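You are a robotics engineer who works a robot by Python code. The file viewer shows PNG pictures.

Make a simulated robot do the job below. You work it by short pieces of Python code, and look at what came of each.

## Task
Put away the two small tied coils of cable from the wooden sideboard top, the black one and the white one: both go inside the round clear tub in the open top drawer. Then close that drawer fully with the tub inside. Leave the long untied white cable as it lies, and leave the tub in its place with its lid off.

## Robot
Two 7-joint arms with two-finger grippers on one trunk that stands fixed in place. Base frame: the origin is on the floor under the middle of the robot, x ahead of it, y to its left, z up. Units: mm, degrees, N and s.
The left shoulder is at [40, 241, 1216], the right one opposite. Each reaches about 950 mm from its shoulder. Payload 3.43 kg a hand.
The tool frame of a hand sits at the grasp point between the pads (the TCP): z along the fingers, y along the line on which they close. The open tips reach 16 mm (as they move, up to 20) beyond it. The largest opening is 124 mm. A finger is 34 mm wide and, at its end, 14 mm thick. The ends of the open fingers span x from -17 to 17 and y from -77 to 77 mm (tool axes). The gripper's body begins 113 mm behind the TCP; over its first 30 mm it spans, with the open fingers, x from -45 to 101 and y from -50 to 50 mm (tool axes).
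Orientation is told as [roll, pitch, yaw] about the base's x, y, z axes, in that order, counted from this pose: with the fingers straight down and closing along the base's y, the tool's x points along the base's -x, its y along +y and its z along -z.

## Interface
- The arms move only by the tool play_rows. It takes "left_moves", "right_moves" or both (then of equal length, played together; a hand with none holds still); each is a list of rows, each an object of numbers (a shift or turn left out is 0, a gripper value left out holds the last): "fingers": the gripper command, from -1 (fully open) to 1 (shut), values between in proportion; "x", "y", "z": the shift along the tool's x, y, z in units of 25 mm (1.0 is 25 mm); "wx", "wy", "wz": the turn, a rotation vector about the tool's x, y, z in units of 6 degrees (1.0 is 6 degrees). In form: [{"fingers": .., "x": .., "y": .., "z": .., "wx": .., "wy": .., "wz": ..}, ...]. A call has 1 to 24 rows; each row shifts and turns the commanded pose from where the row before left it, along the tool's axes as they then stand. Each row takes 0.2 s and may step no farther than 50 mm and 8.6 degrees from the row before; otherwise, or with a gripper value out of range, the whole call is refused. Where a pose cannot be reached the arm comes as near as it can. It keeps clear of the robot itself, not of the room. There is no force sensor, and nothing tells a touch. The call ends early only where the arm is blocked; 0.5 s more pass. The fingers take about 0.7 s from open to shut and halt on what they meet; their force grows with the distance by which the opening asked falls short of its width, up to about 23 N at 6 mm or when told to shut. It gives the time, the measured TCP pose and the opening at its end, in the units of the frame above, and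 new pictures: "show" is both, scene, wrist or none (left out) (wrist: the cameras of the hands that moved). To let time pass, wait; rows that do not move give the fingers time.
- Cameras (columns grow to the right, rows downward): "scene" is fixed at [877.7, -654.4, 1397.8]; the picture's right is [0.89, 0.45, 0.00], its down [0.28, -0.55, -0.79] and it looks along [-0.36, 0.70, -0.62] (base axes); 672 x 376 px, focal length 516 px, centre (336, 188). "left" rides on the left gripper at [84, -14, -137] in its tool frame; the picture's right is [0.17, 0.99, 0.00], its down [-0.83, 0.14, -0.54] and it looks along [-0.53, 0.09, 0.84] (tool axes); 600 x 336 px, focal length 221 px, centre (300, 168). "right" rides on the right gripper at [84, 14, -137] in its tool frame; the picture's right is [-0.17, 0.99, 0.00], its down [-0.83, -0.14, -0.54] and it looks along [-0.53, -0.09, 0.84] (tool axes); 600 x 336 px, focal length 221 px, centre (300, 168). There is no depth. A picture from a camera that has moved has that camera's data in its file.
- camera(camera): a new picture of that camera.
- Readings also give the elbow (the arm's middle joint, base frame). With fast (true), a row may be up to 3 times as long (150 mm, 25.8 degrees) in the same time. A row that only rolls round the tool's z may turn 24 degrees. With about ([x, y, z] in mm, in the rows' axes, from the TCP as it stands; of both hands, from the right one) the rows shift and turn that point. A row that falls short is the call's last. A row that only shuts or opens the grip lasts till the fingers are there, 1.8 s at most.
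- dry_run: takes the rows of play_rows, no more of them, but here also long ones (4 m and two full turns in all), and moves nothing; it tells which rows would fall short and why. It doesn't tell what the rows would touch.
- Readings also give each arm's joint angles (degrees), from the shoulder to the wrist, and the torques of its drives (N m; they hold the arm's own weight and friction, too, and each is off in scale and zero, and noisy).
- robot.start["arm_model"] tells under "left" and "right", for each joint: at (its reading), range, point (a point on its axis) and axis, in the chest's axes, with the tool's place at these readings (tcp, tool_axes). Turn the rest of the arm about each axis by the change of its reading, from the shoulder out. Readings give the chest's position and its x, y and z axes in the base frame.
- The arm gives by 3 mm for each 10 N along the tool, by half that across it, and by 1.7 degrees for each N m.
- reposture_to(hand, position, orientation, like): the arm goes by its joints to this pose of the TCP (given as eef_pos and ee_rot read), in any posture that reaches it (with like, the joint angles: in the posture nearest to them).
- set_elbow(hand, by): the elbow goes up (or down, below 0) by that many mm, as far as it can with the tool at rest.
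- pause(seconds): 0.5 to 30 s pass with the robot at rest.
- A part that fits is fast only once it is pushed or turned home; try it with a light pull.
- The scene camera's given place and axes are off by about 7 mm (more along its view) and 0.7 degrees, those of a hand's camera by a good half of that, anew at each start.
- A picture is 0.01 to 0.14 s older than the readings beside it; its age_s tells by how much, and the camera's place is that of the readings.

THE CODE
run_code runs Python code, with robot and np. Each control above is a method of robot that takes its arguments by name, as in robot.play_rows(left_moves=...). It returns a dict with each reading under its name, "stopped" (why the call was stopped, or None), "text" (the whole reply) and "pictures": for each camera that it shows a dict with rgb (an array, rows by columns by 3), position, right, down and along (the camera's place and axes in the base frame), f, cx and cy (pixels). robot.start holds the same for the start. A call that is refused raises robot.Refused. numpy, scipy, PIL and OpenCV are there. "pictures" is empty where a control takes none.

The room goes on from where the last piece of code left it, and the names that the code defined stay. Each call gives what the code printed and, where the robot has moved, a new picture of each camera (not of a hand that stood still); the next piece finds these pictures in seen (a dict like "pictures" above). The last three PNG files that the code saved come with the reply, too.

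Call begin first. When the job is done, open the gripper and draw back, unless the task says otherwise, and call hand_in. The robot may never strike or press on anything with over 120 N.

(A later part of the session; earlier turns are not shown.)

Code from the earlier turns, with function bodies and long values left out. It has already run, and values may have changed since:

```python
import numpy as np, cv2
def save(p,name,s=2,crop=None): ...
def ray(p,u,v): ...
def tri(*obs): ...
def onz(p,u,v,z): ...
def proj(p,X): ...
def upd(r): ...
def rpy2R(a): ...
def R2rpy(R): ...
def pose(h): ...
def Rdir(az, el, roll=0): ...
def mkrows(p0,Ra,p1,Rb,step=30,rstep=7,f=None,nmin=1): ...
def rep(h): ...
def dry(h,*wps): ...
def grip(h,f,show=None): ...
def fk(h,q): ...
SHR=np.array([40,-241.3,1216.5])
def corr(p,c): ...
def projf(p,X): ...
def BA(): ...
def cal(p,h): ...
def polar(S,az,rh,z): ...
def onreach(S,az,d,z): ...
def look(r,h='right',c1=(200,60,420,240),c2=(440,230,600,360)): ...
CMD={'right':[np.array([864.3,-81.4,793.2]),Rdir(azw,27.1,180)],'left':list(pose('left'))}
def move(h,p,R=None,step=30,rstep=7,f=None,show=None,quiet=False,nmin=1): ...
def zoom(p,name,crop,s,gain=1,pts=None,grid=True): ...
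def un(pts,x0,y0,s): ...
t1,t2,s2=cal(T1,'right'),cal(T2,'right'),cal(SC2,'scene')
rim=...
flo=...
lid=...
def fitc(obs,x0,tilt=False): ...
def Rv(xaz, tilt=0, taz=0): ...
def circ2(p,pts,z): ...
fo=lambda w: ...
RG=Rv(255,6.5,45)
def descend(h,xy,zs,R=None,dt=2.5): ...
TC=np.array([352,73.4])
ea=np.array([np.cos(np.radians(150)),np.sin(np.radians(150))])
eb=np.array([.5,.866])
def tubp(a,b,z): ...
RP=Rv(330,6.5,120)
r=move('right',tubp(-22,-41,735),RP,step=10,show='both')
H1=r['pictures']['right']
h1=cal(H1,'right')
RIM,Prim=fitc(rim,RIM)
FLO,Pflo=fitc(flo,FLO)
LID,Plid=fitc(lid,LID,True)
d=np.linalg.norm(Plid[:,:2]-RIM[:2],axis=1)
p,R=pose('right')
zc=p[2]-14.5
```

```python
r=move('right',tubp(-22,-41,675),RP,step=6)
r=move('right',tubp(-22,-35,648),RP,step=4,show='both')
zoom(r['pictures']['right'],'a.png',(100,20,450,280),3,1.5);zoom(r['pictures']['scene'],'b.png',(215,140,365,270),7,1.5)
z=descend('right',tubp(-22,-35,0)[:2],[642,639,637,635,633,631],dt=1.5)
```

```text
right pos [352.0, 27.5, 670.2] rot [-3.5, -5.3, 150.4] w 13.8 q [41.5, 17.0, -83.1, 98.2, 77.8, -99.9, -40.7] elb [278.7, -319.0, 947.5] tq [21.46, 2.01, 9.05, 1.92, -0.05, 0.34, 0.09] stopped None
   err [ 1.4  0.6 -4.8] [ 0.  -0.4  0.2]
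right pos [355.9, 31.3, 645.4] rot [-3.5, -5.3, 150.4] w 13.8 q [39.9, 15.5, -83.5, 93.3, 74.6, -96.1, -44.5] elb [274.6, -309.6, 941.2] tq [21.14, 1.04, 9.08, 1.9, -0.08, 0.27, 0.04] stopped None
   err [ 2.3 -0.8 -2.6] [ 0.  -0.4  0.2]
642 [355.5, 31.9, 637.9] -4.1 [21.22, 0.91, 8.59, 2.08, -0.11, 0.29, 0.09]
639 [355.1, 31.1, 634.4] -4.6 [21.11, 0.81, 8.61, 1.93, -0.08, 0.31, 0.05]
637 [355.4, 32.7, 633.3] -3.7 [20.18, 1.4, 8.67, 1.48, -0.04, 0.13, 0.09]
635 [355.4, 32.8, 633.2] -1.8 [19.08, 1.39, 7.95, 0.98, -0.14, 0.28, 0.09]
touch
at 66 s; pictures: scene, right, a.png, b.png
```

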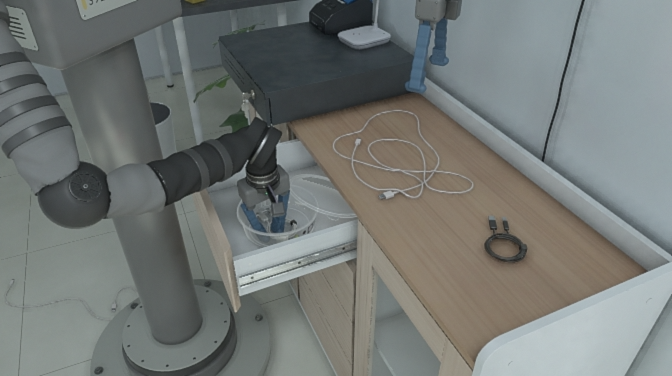

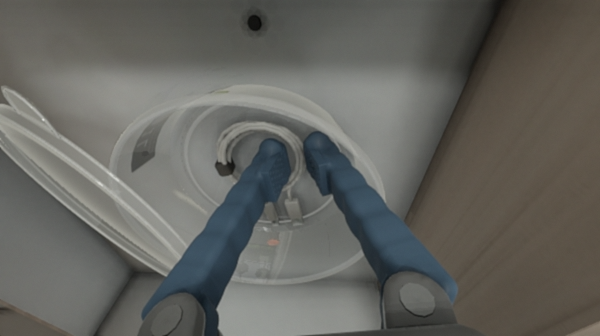

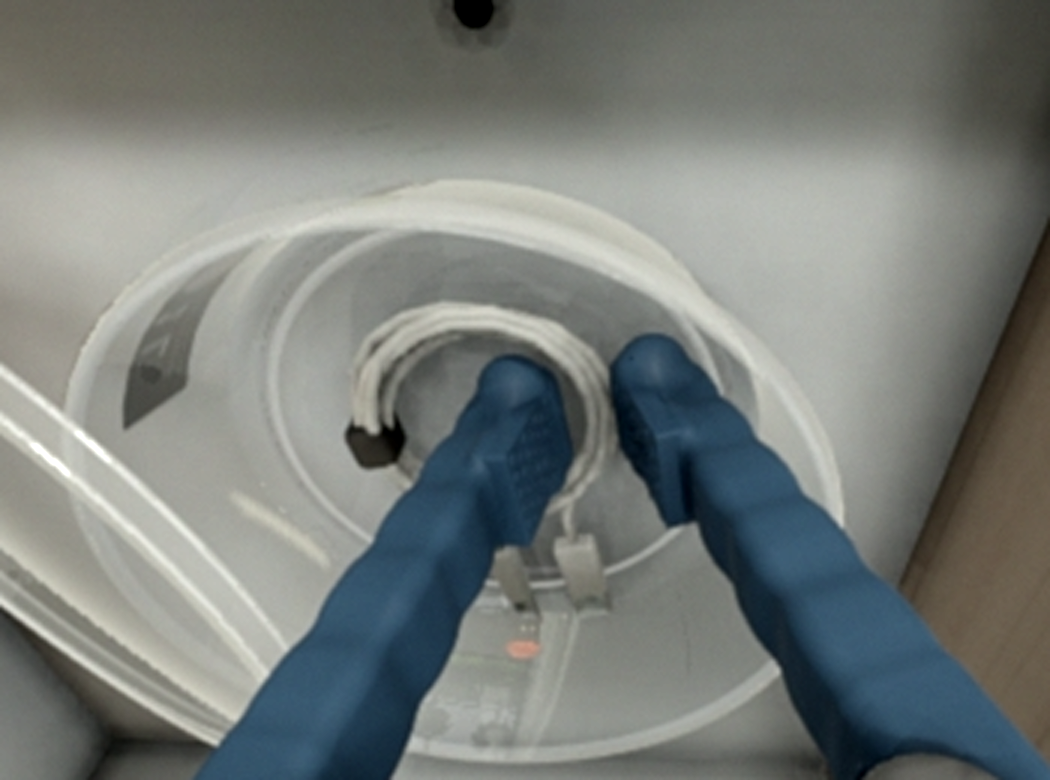

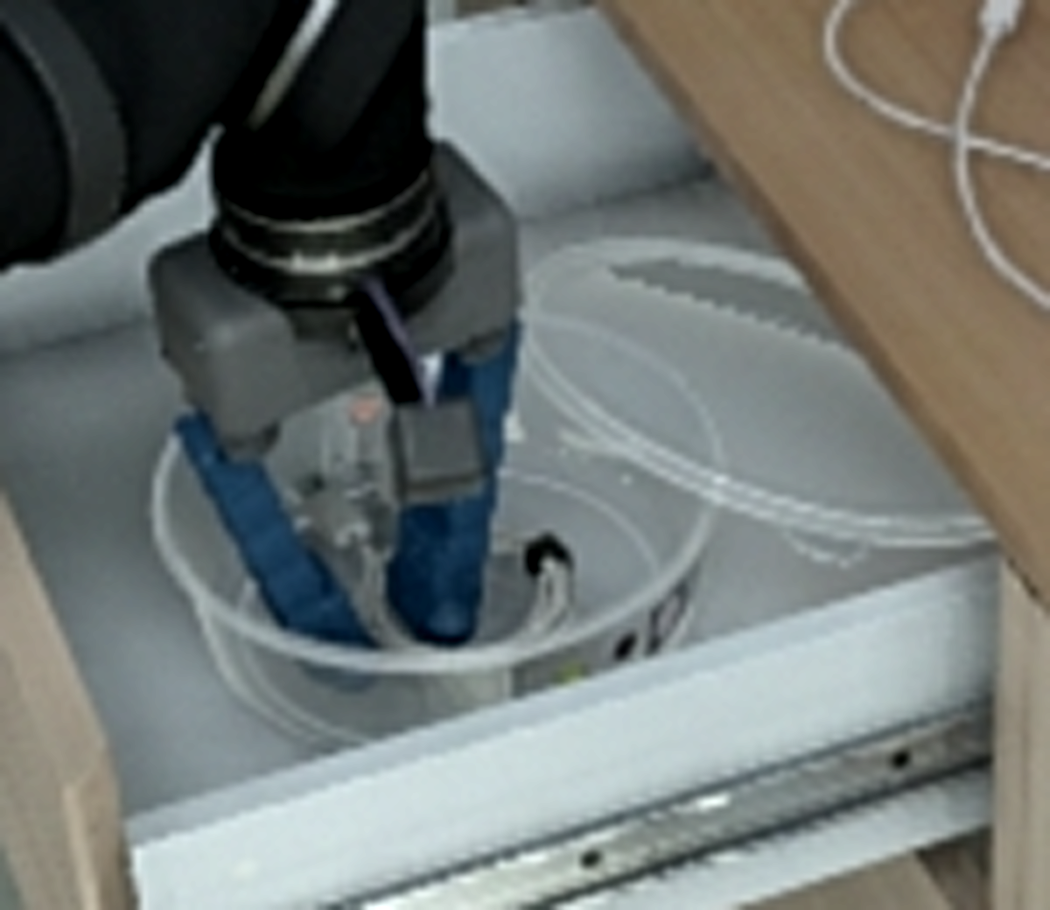

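```python
r=move('right',tubp(-22,-35,639.5),RP,step=3)
r=upd(robot.play_rows(right_moves=[dict(fingers=fo(w)) for w in (10,16,21,26,26,26,26)]));rep('right')
r=move('right',tubp(-22,-35,665),RP,step=4,show='wrist');zoom(r['pictures']['right'],'c.png',(100,20,450,280),3,1.5)
r=move('right',tubp(-22,-38,800),RP,step=12,show='both')
zoom(r['pictures']['right'],'a.png',(150,20,400,220),4,1.5);zoom(r['pictures']['scene'],'b.png',(215,140,365,270),7,1.5)
```

```text
right pos [355.9, 31.3, 636.7] rot [-3.6, -5.3, 150.4] w 13.8 q [39.3, 15.3, -83.6, 92.0, 73.6, -94.5, -45.9] elb [272.4, -307.2, 937.3] tq [22.5, 1.32, 8.89, 2.26, 0.16, 0.06, 0.13] stopped None
   err [ 2.3 -0.8 -2.8] [ 0.1 -0.5  0.2]
right pos [354.3, 31.8, 635.0] rot [-3.5, -5.3, 150.4] w 26.4 q [39.3, 15.2, -83.6, 91.9, 73.6, -94.6, -45.8] elb [272.0, -307.3, 936.1] tq [21.66, 1.03, 8.74, 2.25, 0.0, 0.12, 0.08] stopped None
right pos [354.9, 31.8, 661.8] rot [-3.6, -5.4, 150.4] w 26.4 q [41.1, 16.1, -83.4, 95.8, 76.7, -98.1, -42.4] elb [280.9, -310.9, 946.9] tq [22.64, 1.56, 8.93, 2.23, 0.13, 0.05, 0.17] stopped None
   err [ 1.3 -0.3 -3.2] [ 0.2 -0.4  0.2]
right pos [352.7, 27.1, 795.6] rot [-3.6, -5.4, 150.4] w 26.4 q [54.3, 18.7, -82.4, 112.2, 96.7, -112.5, -24.2] elb [338.0, -328.5, 1011.5] tq [24.86, 1.73, 10.2, 0.62, 0.11, 0.02, 0.13] stopped None
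   err [ 0.6 -2.4 -4.4] [ 0.2 -0.4  0.2]
at 73 s; pictures: scene, right, c.png, a.png, b.png
```

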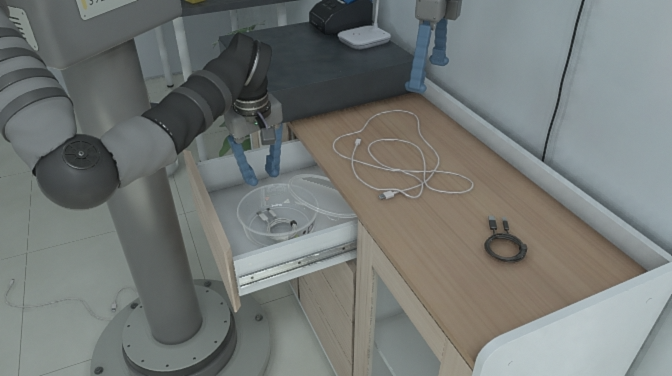

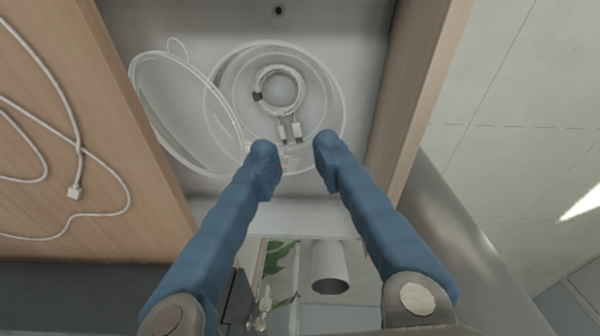

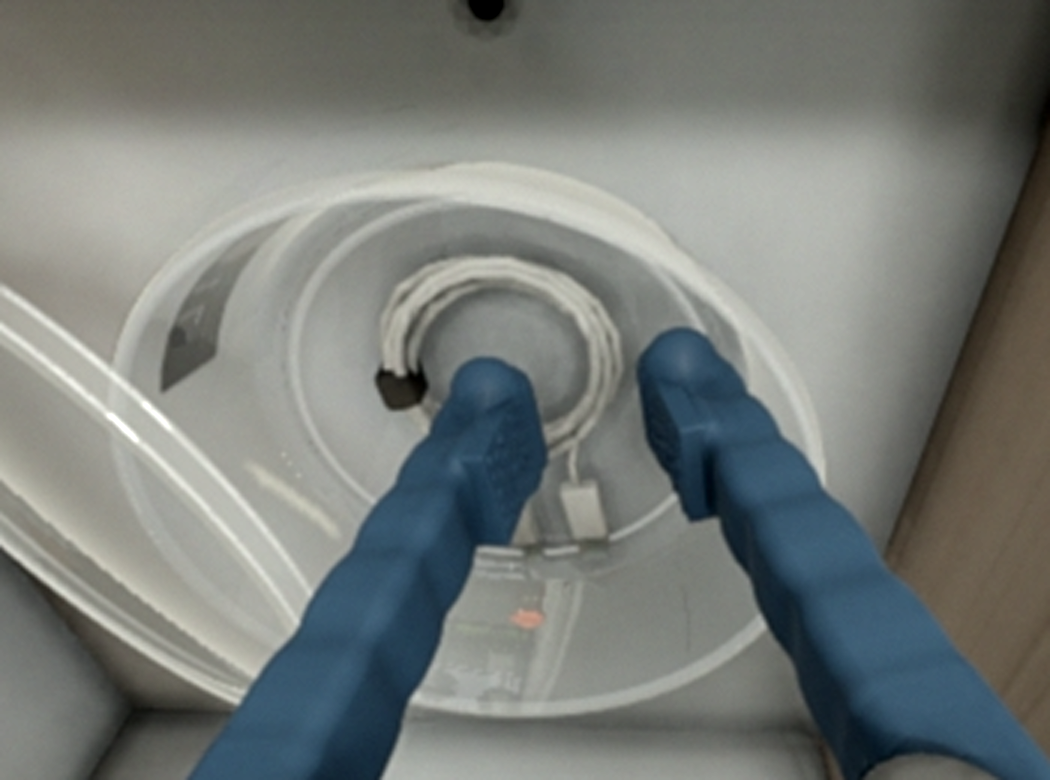

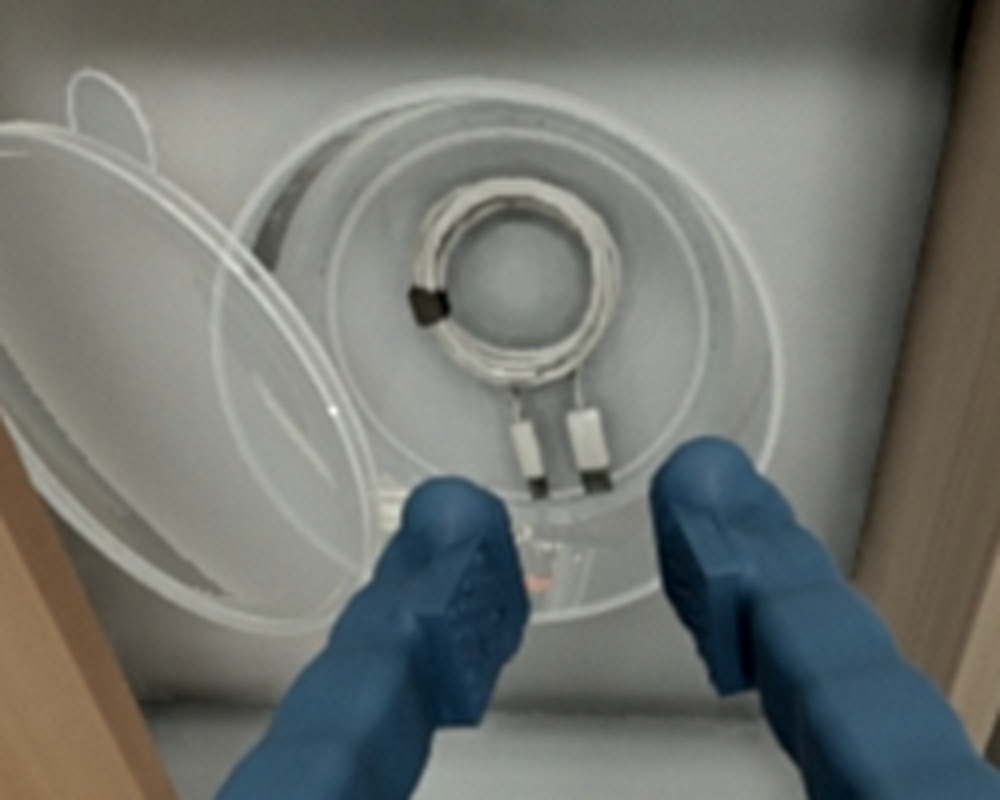

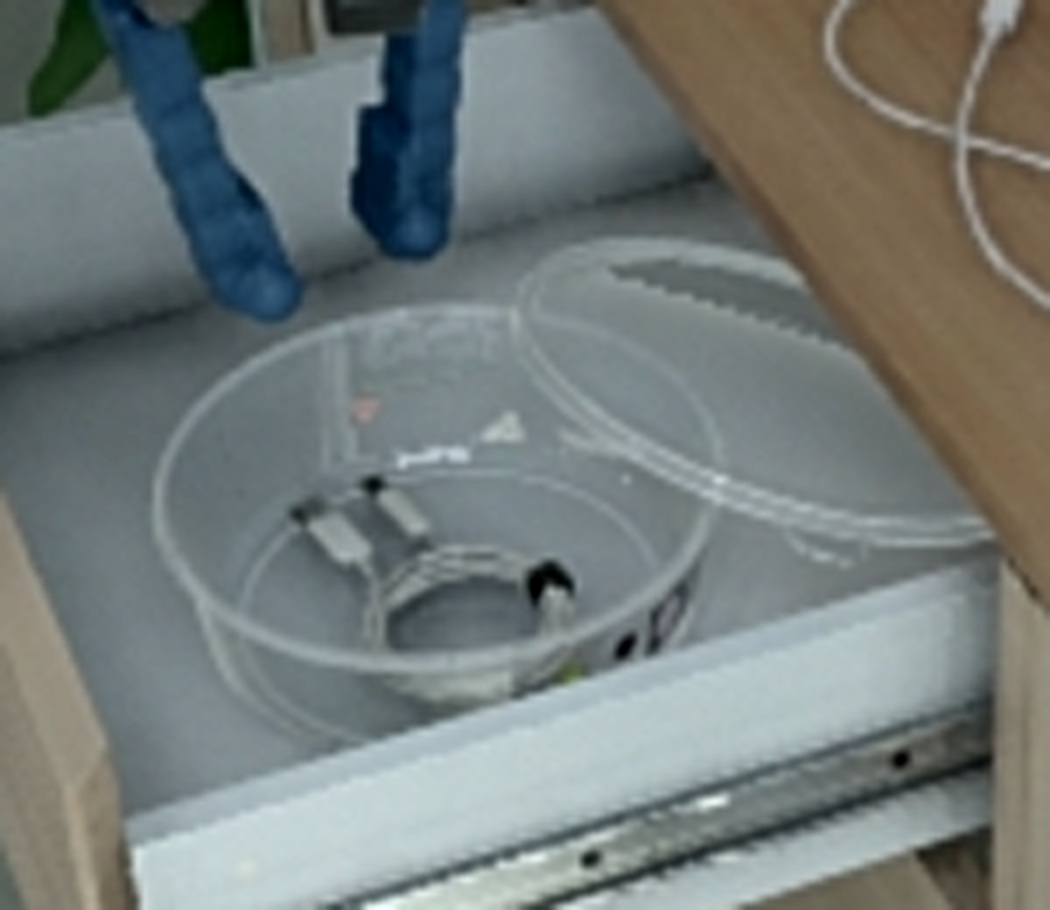

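```python
print('long cable near pts',[onz(s2,u,v,752)[:2] for u,v in ((415,197),(421,192),(400,193),(380,198),(435,189),(455,193),(472,187))])
azb=21.4
dry('right',([520,0,860],Rdir(azb,65,180)),(polar(SHR,azb,760,850),Rdir(azb,38,180)),(polar(SHR,azb,833,782),Rdir(azb,28,180)))
r=move('right',[400,20,850],RP,step=20,quiet=True,f=1)
r=move('right',[560,-20,870],Rdir(azb,62,180),step=20,rstep=5,quiet=True)
r=move('right',polar(SHR,azb,770,850),Rdir(azb,38,180),step=20,rstep=4,show='both')
B1=r['pictures']['right'];zoom(B1,'a.png',(180,30,420,220),5,1.5)
```

```text
long cable near pts [array([644.1, 139.3]), array([649.4, 160.3]), array([612.3, 138.1]), array([582.2, 104.8]), array([671.8, 182.7]), array([712.5, 188. ]), array([738.1, 223.3])]
every row is in reach
right pos [757.8, 42.0, 848.5] rot [-0.2, 52.3, -158.3] w 0.1 q [57.9, 10.3, -71.8, 67.0, 35.8, -52.3, -120.3] elb [353.9, -277.5, 1027.6] tq [33.98, 1.83, 10.56, 1.04, -0.67, 0.69, 0.1] stopped None
   err [ 0.9  2.3 -1.5] [ 0.2 -0.2  0.5]
at 80 s; pictures: scene, right, a.png
```

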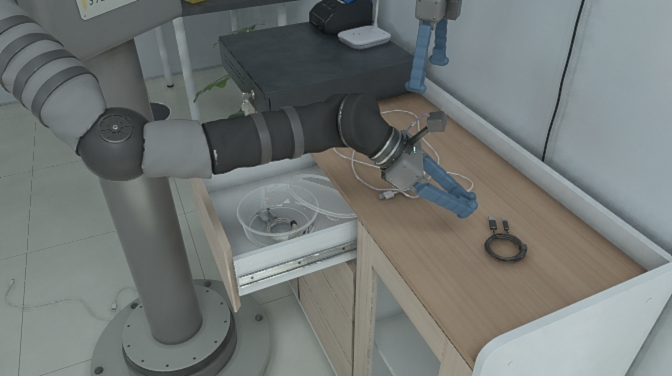

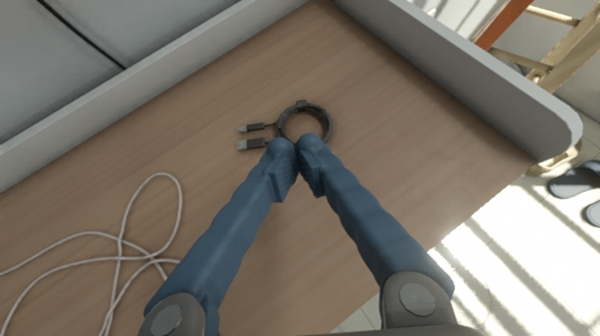

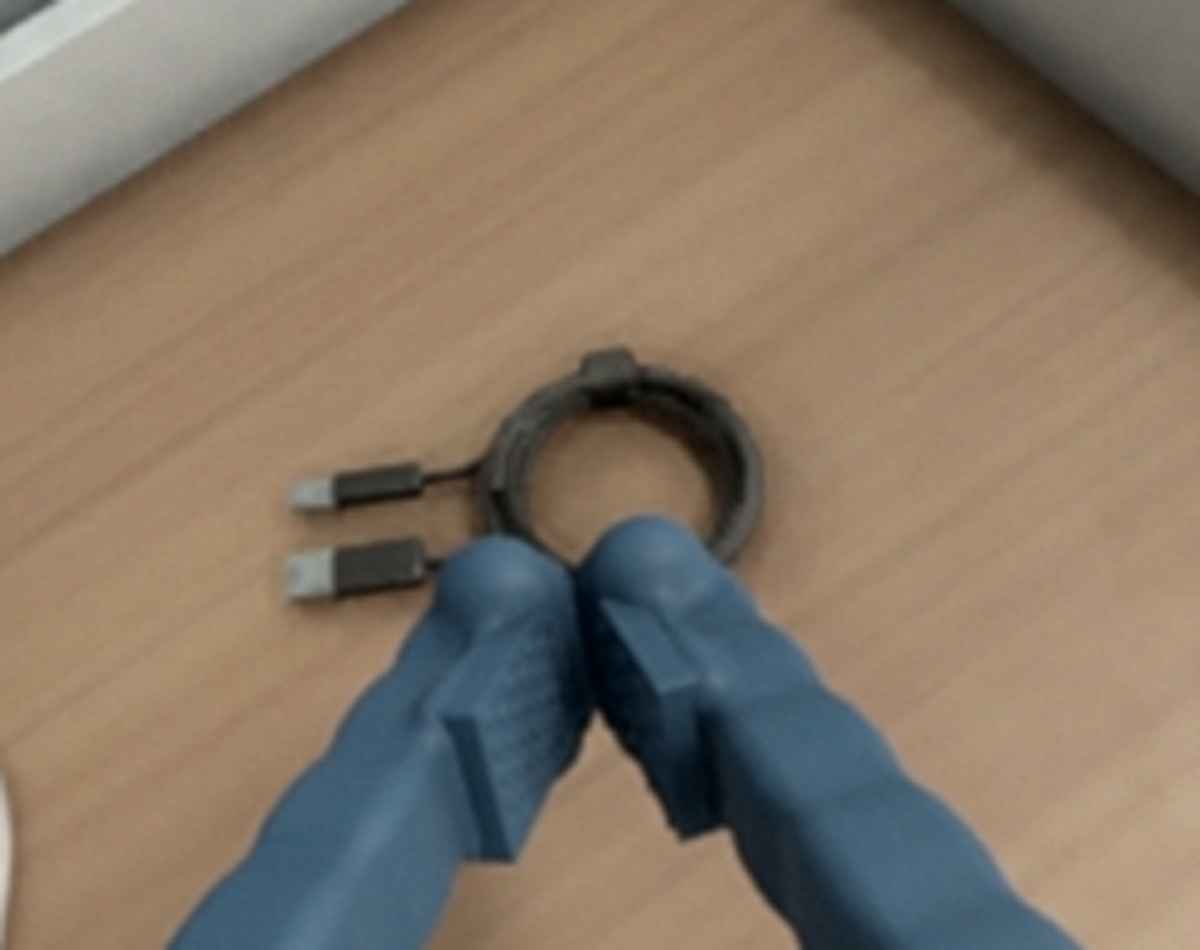

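```python
b1=cal(B1,'right')
outer=un([(660,363),(730,400),(765,480),(735,560),(475,490),(500,425),(560,378)],180,30,5)
c,rad=circ2(b1,outer,755);print(c,rad,np.hypot(*(c-SHR[:2])),np.degrees(np.arctan2(*(c-SHR[:2])[::-1])))
print([onz(b1,*q,755) for q in un([(288,575),(290,497)],180,30,5)])
azb=float(np.degrees(np.arctan2(*(c-SHR[:2])[::-1])))-0.15
rh=min(np.hypot(*(c-SHR[:2]))-25,834);print(rh)
RB=Rdir(azb,27.5,180)
r=move('right',polar(SHR,azb,rh-4,810),RB,step=10,rstep=3,quiet=True)
r=move('right',polar(SHR,azb,rh,793),RB,step=4)
z=descend('right',polar(SHR,azb,rh,0)[:2],[788,785,783,781,779.5,778],dt=3)
def cams2(h='right'):return {h:robot.camera(camera=h)['pictures'][h],'scene':robot.camera(camera='scene')['pictures']['scene']}
pp=cams2();zoom(pp['right'],'a.png',(190,70,400,240),5,1.5);zoom(pp['scene'],'b.png',(440,190,560,290),8)
```

```text
[840.   69.7] 36.5 858.3245306991989 21.24359282338647
[array([797.2, 145.2, 755. ]), array([818.4, 153.1, 755. ])]
833.3245306991989
right pos [818.7, 60.1, 793.0] rot [-0.2, 62.8, -158.6] w 0.1 q [56.7, -4.8, -71.3, 30.8, 7.0, -18.3, -117.3] elb [348.4, -182.2, 1024.2] tq [34.89, 0.03, 6.56, 0.69, -0.53, 0.65, 0.18] stopped None
   err [1.2 1.5 0. ] [ 0.2 -0.2  0.5]
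788 [817.9, 59.6, 787.7] -0.3 [34.67, 0.09, 6.52, 0.67, -0.46, 0.65, 0.13]
785 [819.6, 59.8, 783.4] -1.6 [34.82, 0.06, 6.01, 0.69, -0.47, 0.71, 0.12]
783 [817.5, 58.3, 781.4] -1.6 [34.91, 0.15, 5.98, 0.9, -0.47, 0.75, 0.12]
781 [819.3, 60.2, 779.6] -1.4 [33.56, 0.17, 5.59, 0.36, -0.36, 0.54, 0.11]
779.5 [818.5, 60.4, 776.8] -2.7 [34.83, -0.25, 5.47, 1.18, -0.24, 0.5, 0.13]
778 [818.4, 60.0, 777.1] -0.9 [34.58, -0.08, 5.45, 0.33, -0.38, 0.6, 0.08]
at 88 s; pictures: scene, right, a.png, b.png
```

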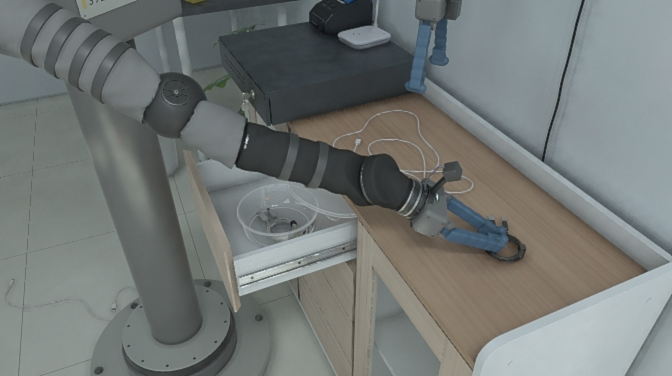

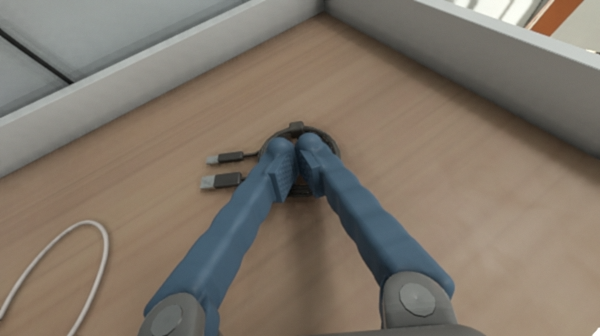

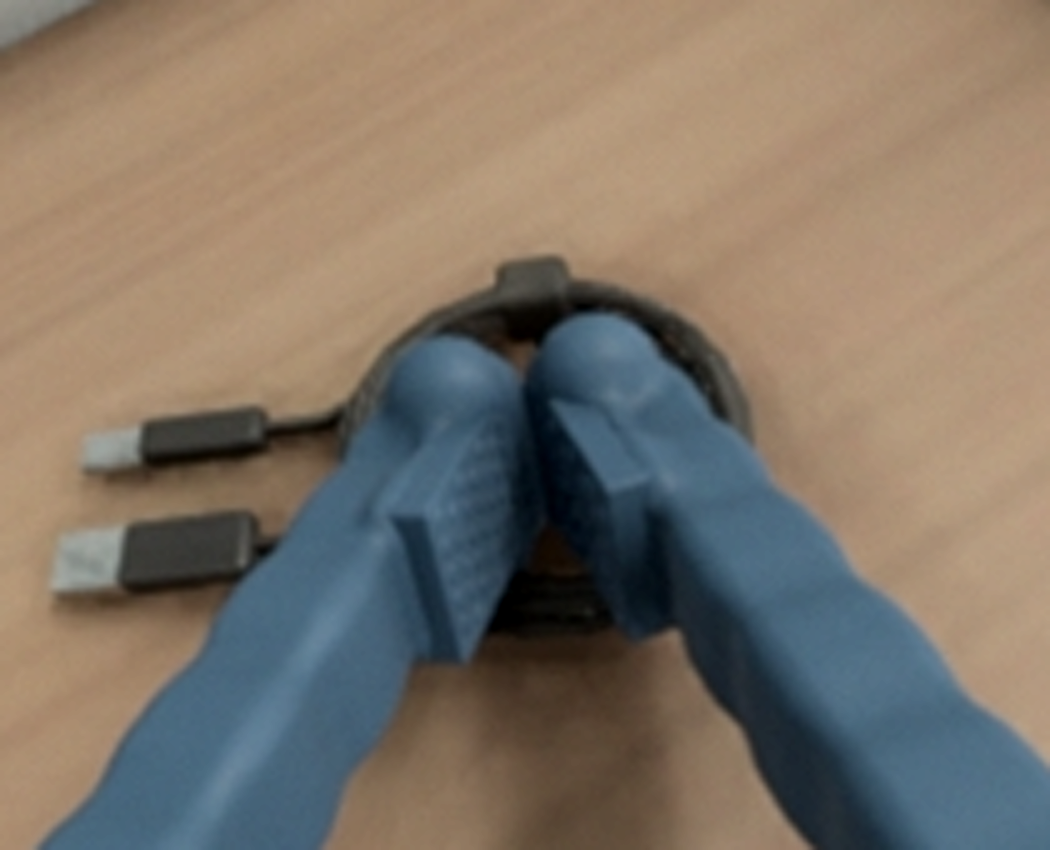

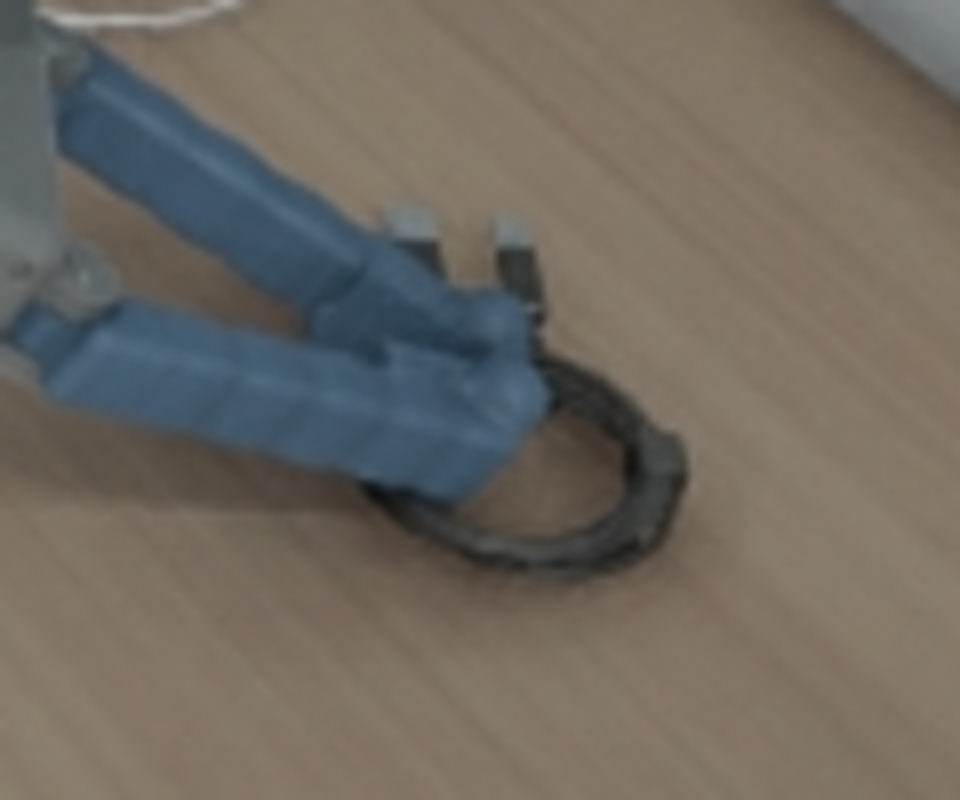

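```python
p=CMD['right'][0].copy();p[2]=776
r=move('right',p,step=2)
r=move('right',p+np.array([-23.5,-9,0]),step=3,show='both');pp=r['pictures']
zoom(pp['right'],'a.png',(190,70,400,240),5,1.5);zoom(pp['scene'],'b.png',(440,190,560,290),8)
```

```text
right pos [818.9, 60.3, 776.9] rot [-0.2, 63.0, -158.7] w 0.1 q [56.9, -9.3, -69.9, 20.5, 0.2, -11.3, -115.8] elb [349.5, -152.0, 1031.3] tq [27.4, -0.5, 4.14, -0.15, -0.05, 0.28, 0.1] stopped None
   err [1.4 1.7 0.9] [ 0.3 -0.4  0.4]
right pos [797.5, 51.3, 776.7] rot [-0.3, 63.0, -158.6] w 0.1 q [52.1, -0.3, -68.5, 40.5, 2.0, -22.7, -114.0] elb [337.6, -212.1, 1001.9] tq [27.84, 1.72, 6.07, 0.36, -0.03, -0.14, 0.13] stopped None
   err [3.5 1.7 0.7] [ 0.3 -0.4  0.6]
at 90 s; pictures: scene, right, a.png, b.png
```

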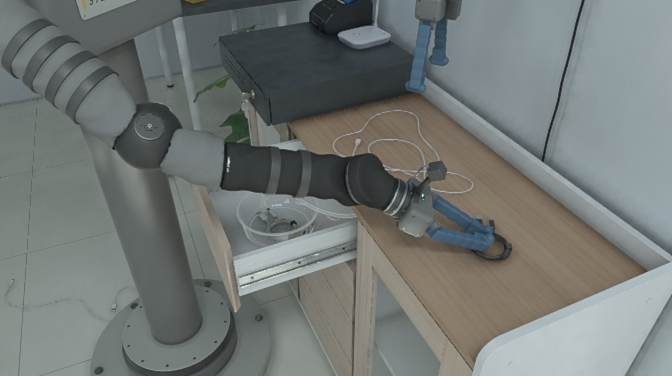

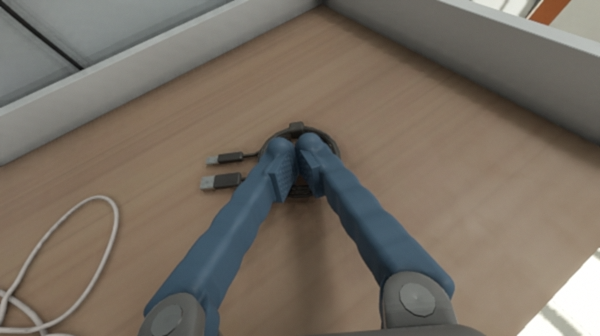

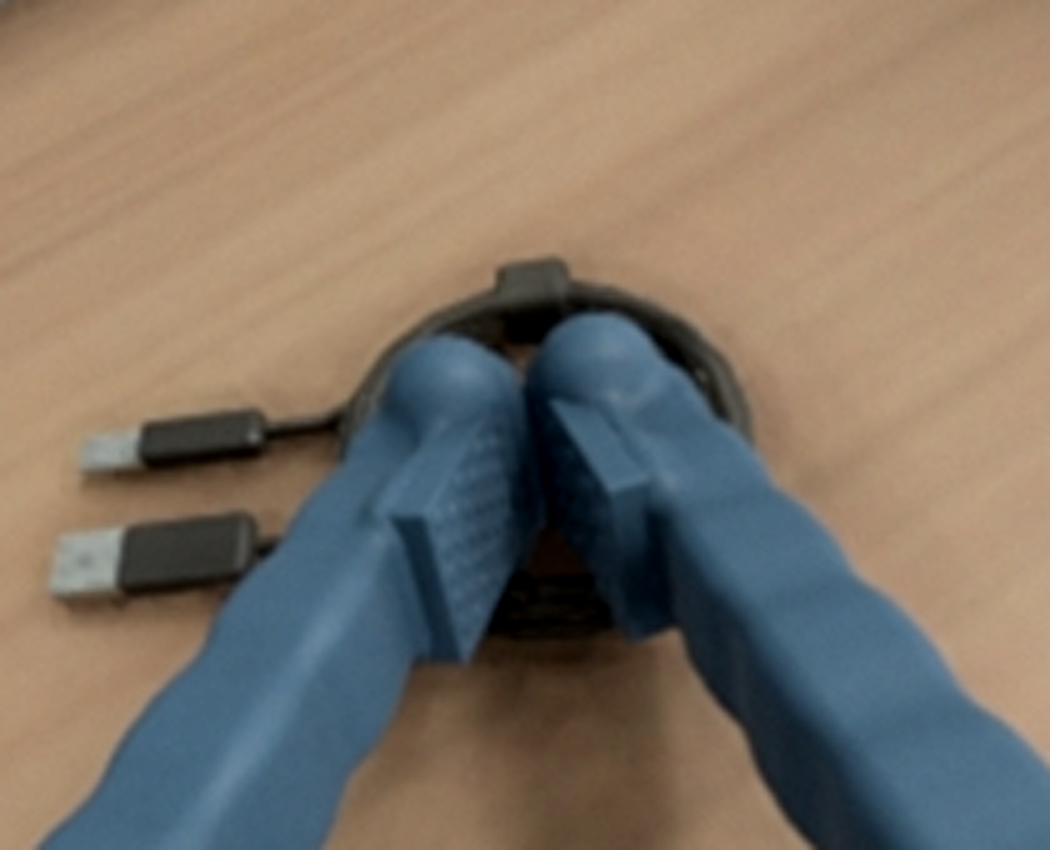

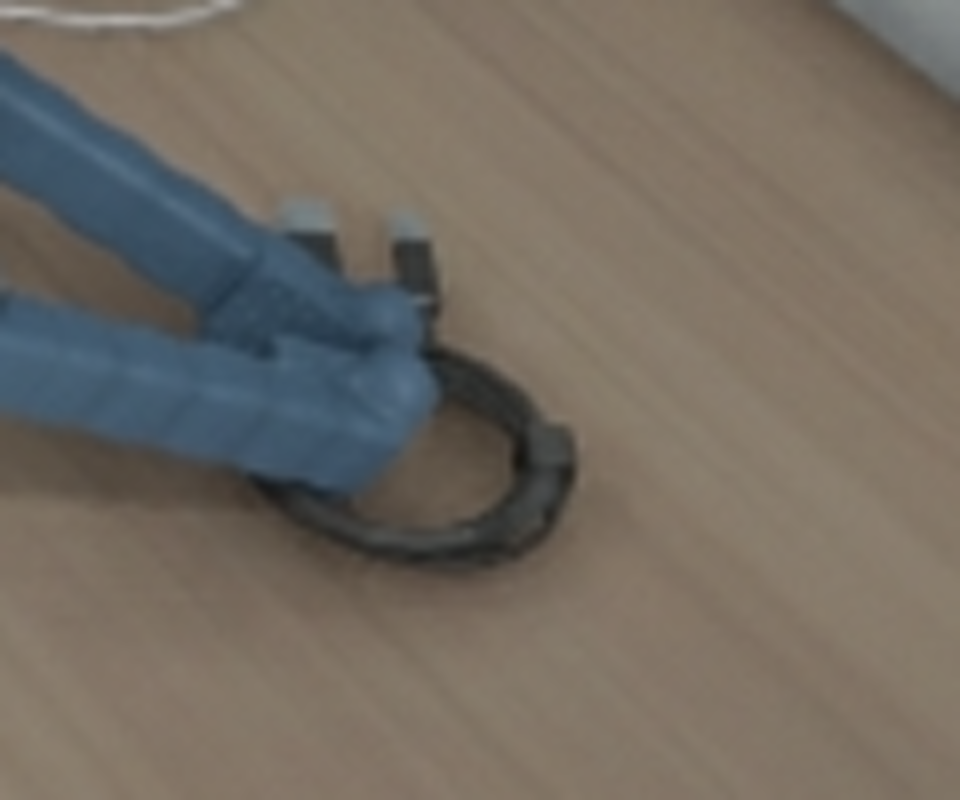

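```python
r=move('right',[730,28,777],Rdir(13,27.5,180),step=6,rstep=1)
r=move('right',[667,12,777.5],Rdir(6,27.5,180),step=6,rstep=1,show='both');pp=r['pictures']
zoom(pp['right'],'c.png',(100,70,400,300),4,1.5)
r=move('right',[669,12,795],step=3,quiet=True)
r=move('right',[669,12,840],step=10,quiet=True)
r=move('right',[640,0,870],Rdir(6,65,180),step=15,rstep=5,f=-1,quiet=True)
r=move('right',[650,18,830],Rv(274,7,40),step=15,rstep=6,show='both')
G2=r['pictures']['right'];zoom(G2,'a.png',(150,60,450,280),4);zoom(r['pictures']['scene'],'b.png',(370,185,480,275),8)
```

```text
right pos [731.8, 28.9, 777.5] rot [-0.5, 62.8, -167.0] w 0.1 q [39.4, 5.9, -59.3, 65.7, -3.8, -46.0, -106.1] elb [285.2, -252.4, 941.1] tq [25.09, 1.28, 7.02, 2.03, -0.26, -0.1, 0.09] stopped None
   err [1.8 0.9 0.5] [ 0.3 -0.2  0.4]
right pos [668.8, 12.9, 777.5] rot [-0.7, 62.7, -174.1] w 0.1 q [29.2, 7.8, -55.4, 80.7, -8.1, -61.1, -100.0] elb [232.6, -265.1, 900.5] tq [20.43, 1.32, 6.4, 2.68, -0.4, -0.22, 0.12] stopped None
   err [1.8 0.9 0. ] [ 0.3 -0.2  0.5]
right pos [650.6, 18.5, 826.7] rot [-5.9, -4.3, 94.6] w 123.9 q [50.2, -13.8, -21.4, 54.3, 51.9, -121.7, -26.0] elb [329.2, -142.3, 1011.5] tq [34.37, -0.49, 3.62, 3.49, 0.05, 0.23, 0.14] stopped None
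   err [ 0.6  0.5 -3.3] [ 0.2 -0.2  0.4]
at 105 s; pictures: scene, right, c.png, a.png, b.png
```

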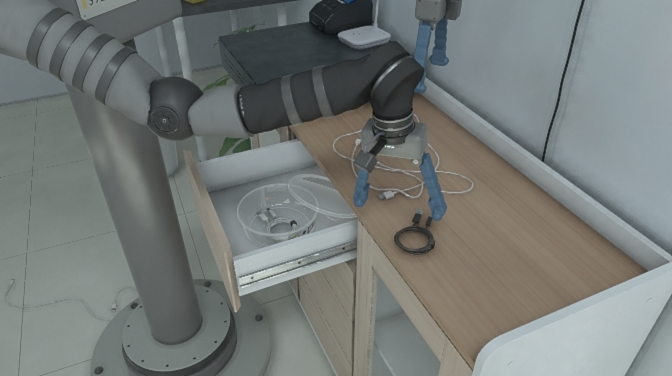

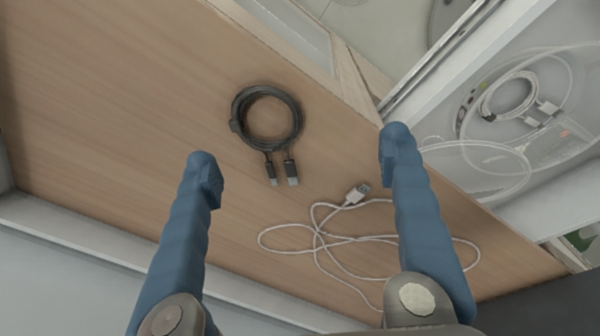

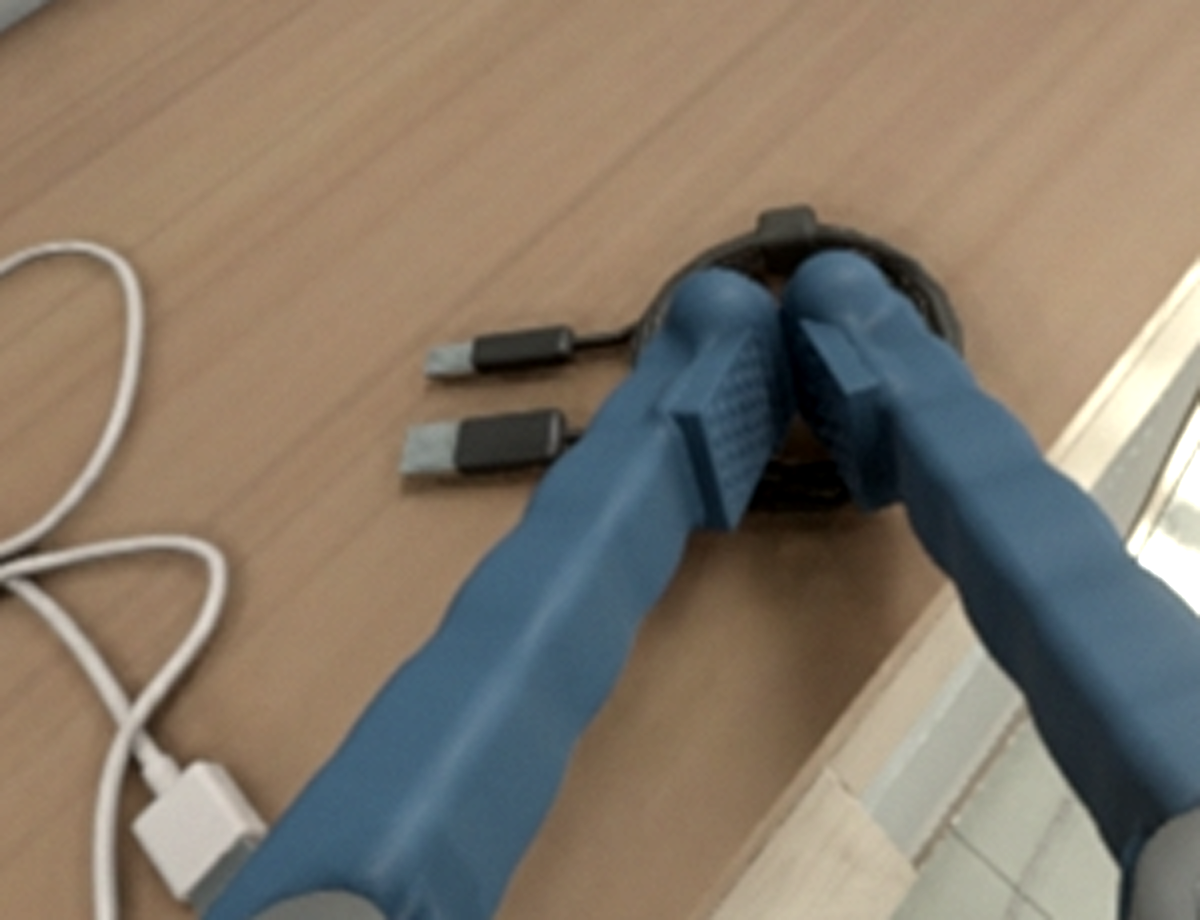

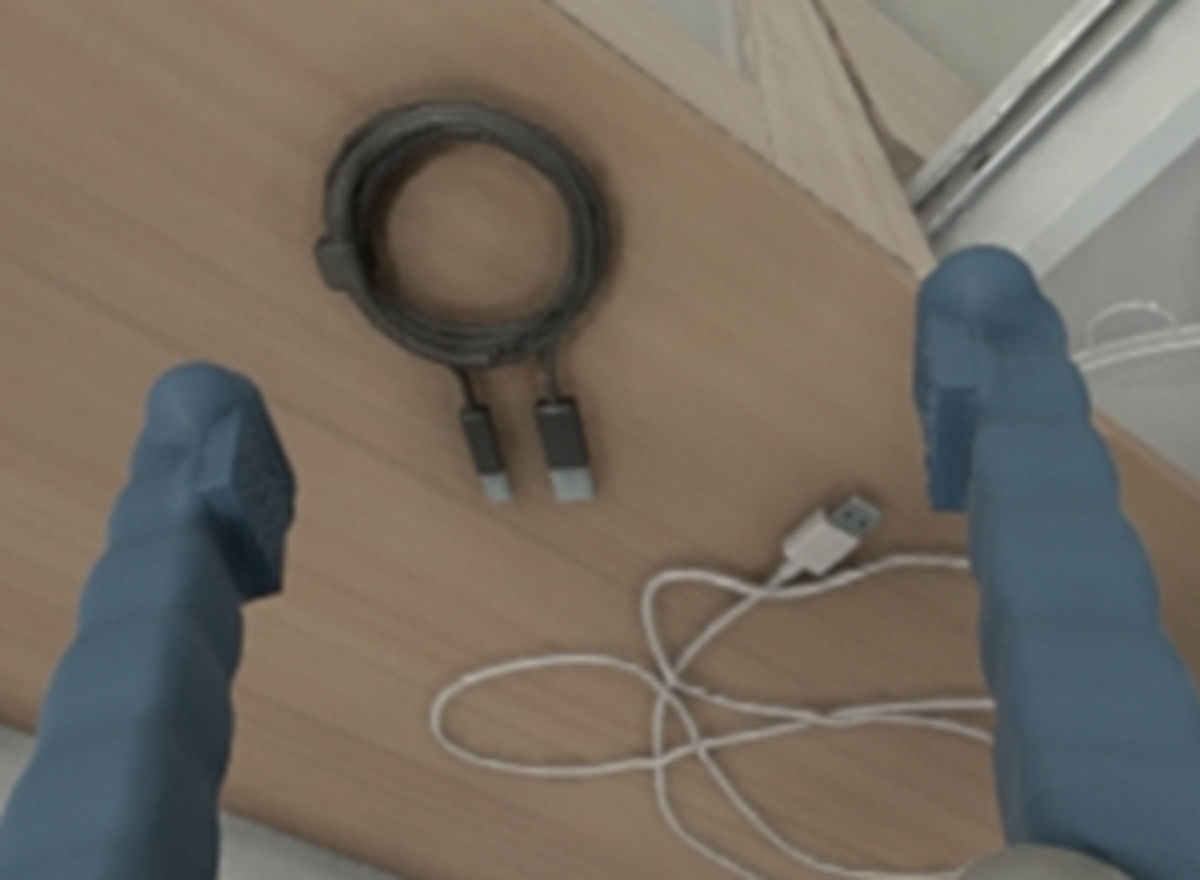

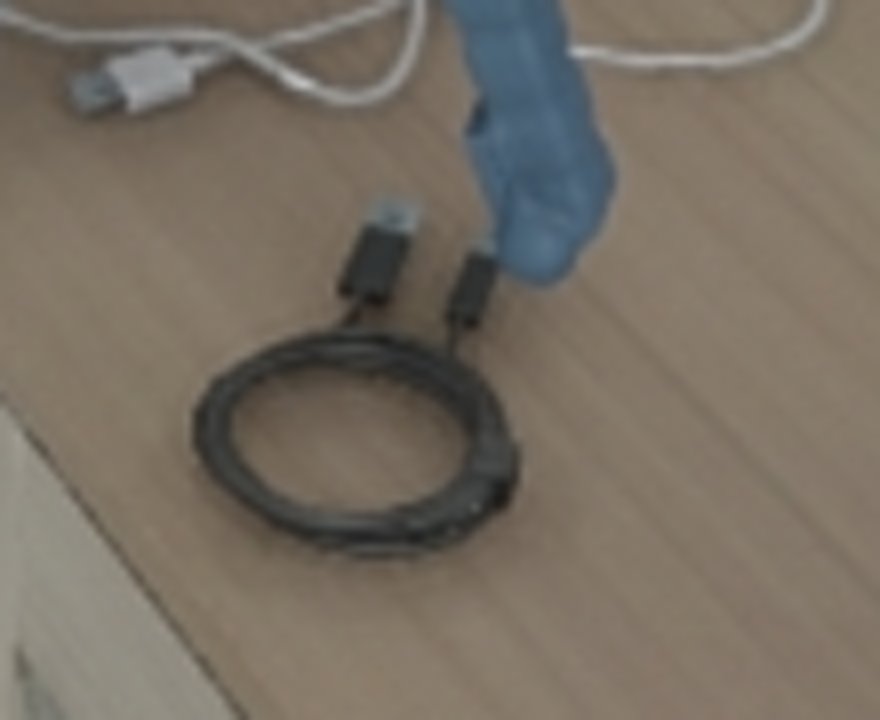

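```python
g2=cal(G2,'right')
outer=un([(440,99),(540,128),(608,235),(575,325),(480,367),(385,335),(325,190),(365,122)],150,60,4)
inner=un([(465,140),(540,172),(568,245),(540,310),(475,326),(410,298),(378,225),(405,165)],150,60,4)
for z in (755,):
    print(z,circ2(g2,outer,z),circ2(g2,inner,z),[onz(g2,*q,z) for q in un([(575,501),(500,502),(338,262)],150,60,4)])
r=upd(robot.set_elbow(hand='right',by=80));rep('right');print(CMD['right'][0])
```

```text
755 (array([688.6,  16.3]), np.float64(36.2)) (array([685.7,  15.1]), np.float64(24.7)) [array([668.9, 102.4, 755. ]), array([692.5, 102.7, 755. ]), array([722.4,  19.5, 755. ])]
right pos [651.0, 18.4, 826.6] rot [-6.1, -4.0, 94.6] w 123.9 q [68.8, 3.1, -74.4, 54.4, 93.2, -98.0, -15.8] elb [385.1, -231.3, 1089.9] tq [37.39, 2.1, 9.41, -0.22, -0.03, 0.27, 0.05] stopped None
[650.  18. 830.]
at 106 s; pictures: scene
```

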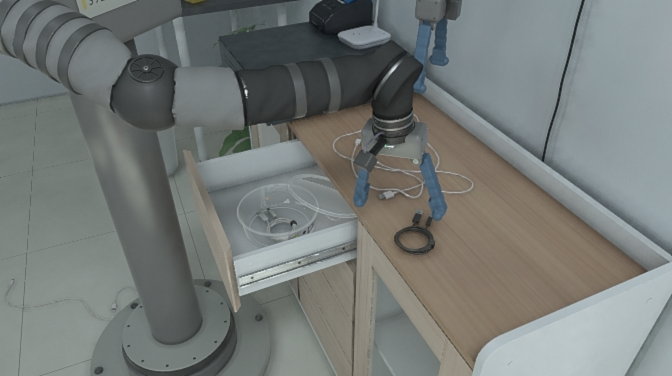

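```python
RG=Rv(274.5,2.5,60)
r=move('right',[657.3,13,815],RG,step=10,f=fo(38),nmin=5)
r=move('right',[657.3,13,786],RG,step=6,show='both')
zoom(r['pictures']['right'],'c.png',(200,80,400,240),5,1.5)
```

```text
right pos [657.7, 13.0, 811.5] rot [-1.7, -2.0, 94.8] w 37.6 q [69.7, -2.8, -73.5, 40.3, 95.2, -99.7, -22.9] elb [387.4, -194.2, 1097.3] tq [37.72, 1.61, 8.13, -0.19, 0.01, -0.05, 0.06] stopped None
   err [ 0.4  0.  -3.5] [-0.  -0.3  0.3]
right pos [657.6, 13.0, 782.3] rot [-1.4, -2.0, 94.7] w 37.6 q [68.0, -5.0, -73.7, 35.0, 92.4, -95.4, -27.4] elb [378.6, -178.7, 1088.3] tq [36.14, 0.86, 6.87, -0.03, -0.16, 0.17, 0.07] stopped None
   err [ 0.3  0.  -3.7] [-0.1  0.   0.2]
at 109 s; pictures: scene, right, c.png
```

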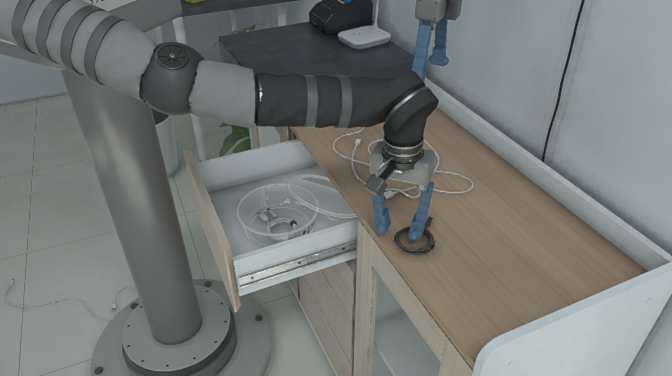

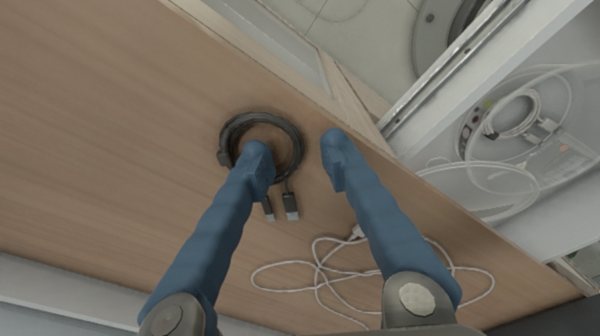

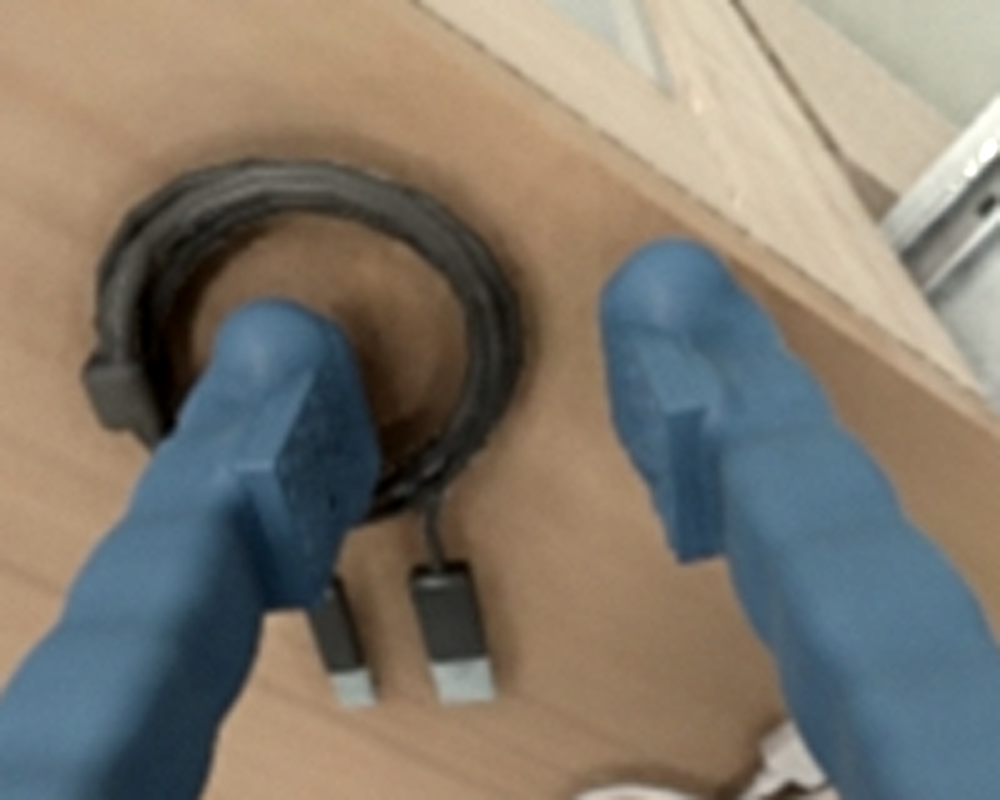

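```python
z=descend('right',(658.3,13),[779,776,774.5,773,771.5],dt=2)
print('z cmd',z)
r=upd(robot.play_rows(right_moves=[dict(fingers=fo(w)) for w in (30,24,18,12,6,0,0,0)]));rep('right')
r=move('right',[657,13,798],step=4,show='both')
zoom(r['pictures']['right'],'a.png',(200,80,400,240),5,1.5);zoom(r['pictures']['scene'],'b.png',(370,185,480,275),8)
```

```text
779 [658.3, 12.9, 775.7] -3.3 [36.12, 0.91, 6.78, 0.14, -0.15, 0.21, 0.04]
776 [659.2, 14.2, 774.0] -2.0 [35.94, 1.17, 6.68, -0.1, -0.18, 0.21, 0.05]
774.5 [659.7, 13.2, 771.1] -3.4 [36.15, 0.86, 6.65, -0.2, -0.15, 0.19, 0.03]
773 [660.1, 12.1, 772.1] -0.9 [36.18, 0.87, 6.73, -0.09, -0.17, 0.17, 0.04]
771.5 [660.1, 12.1, 771.8] 0.3 [34.07, 0.93, 6.21, -0.36, -0.06, 0.28, 0.07]
touch
z cmd 771.5
right pos [660.5, 14.6, 768.0] rot [-1.5, -2.0, 94.9] w 13.5 q [67.5, -7.4, -73.5, 29.5, 90.9, -92.4, -31.3] elb [374.8, -162.8, 1086.5] tq [37.35, 0.84, 6.77, -0.03, -0.02, 0.08, 0.08] stopped None
right pos [657.1, 14.8, 795.6] rot [-1.6, -1.9, 94.9] w 13.5 q [68.4, -4.3, -72.7, 37.2, 92.7, -97.5, -25.6] elb [382.0, -184.1, 1089.2] tq [37.95, 1.62, 7.69, 0.24, 0.03, -0.01, 0.13] stopped None
   err [ 0.1  1.8 -2.4] [-0.1 -0.2  0.4]
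at 116 s; pictures: scene, right, a.png, b.png
```

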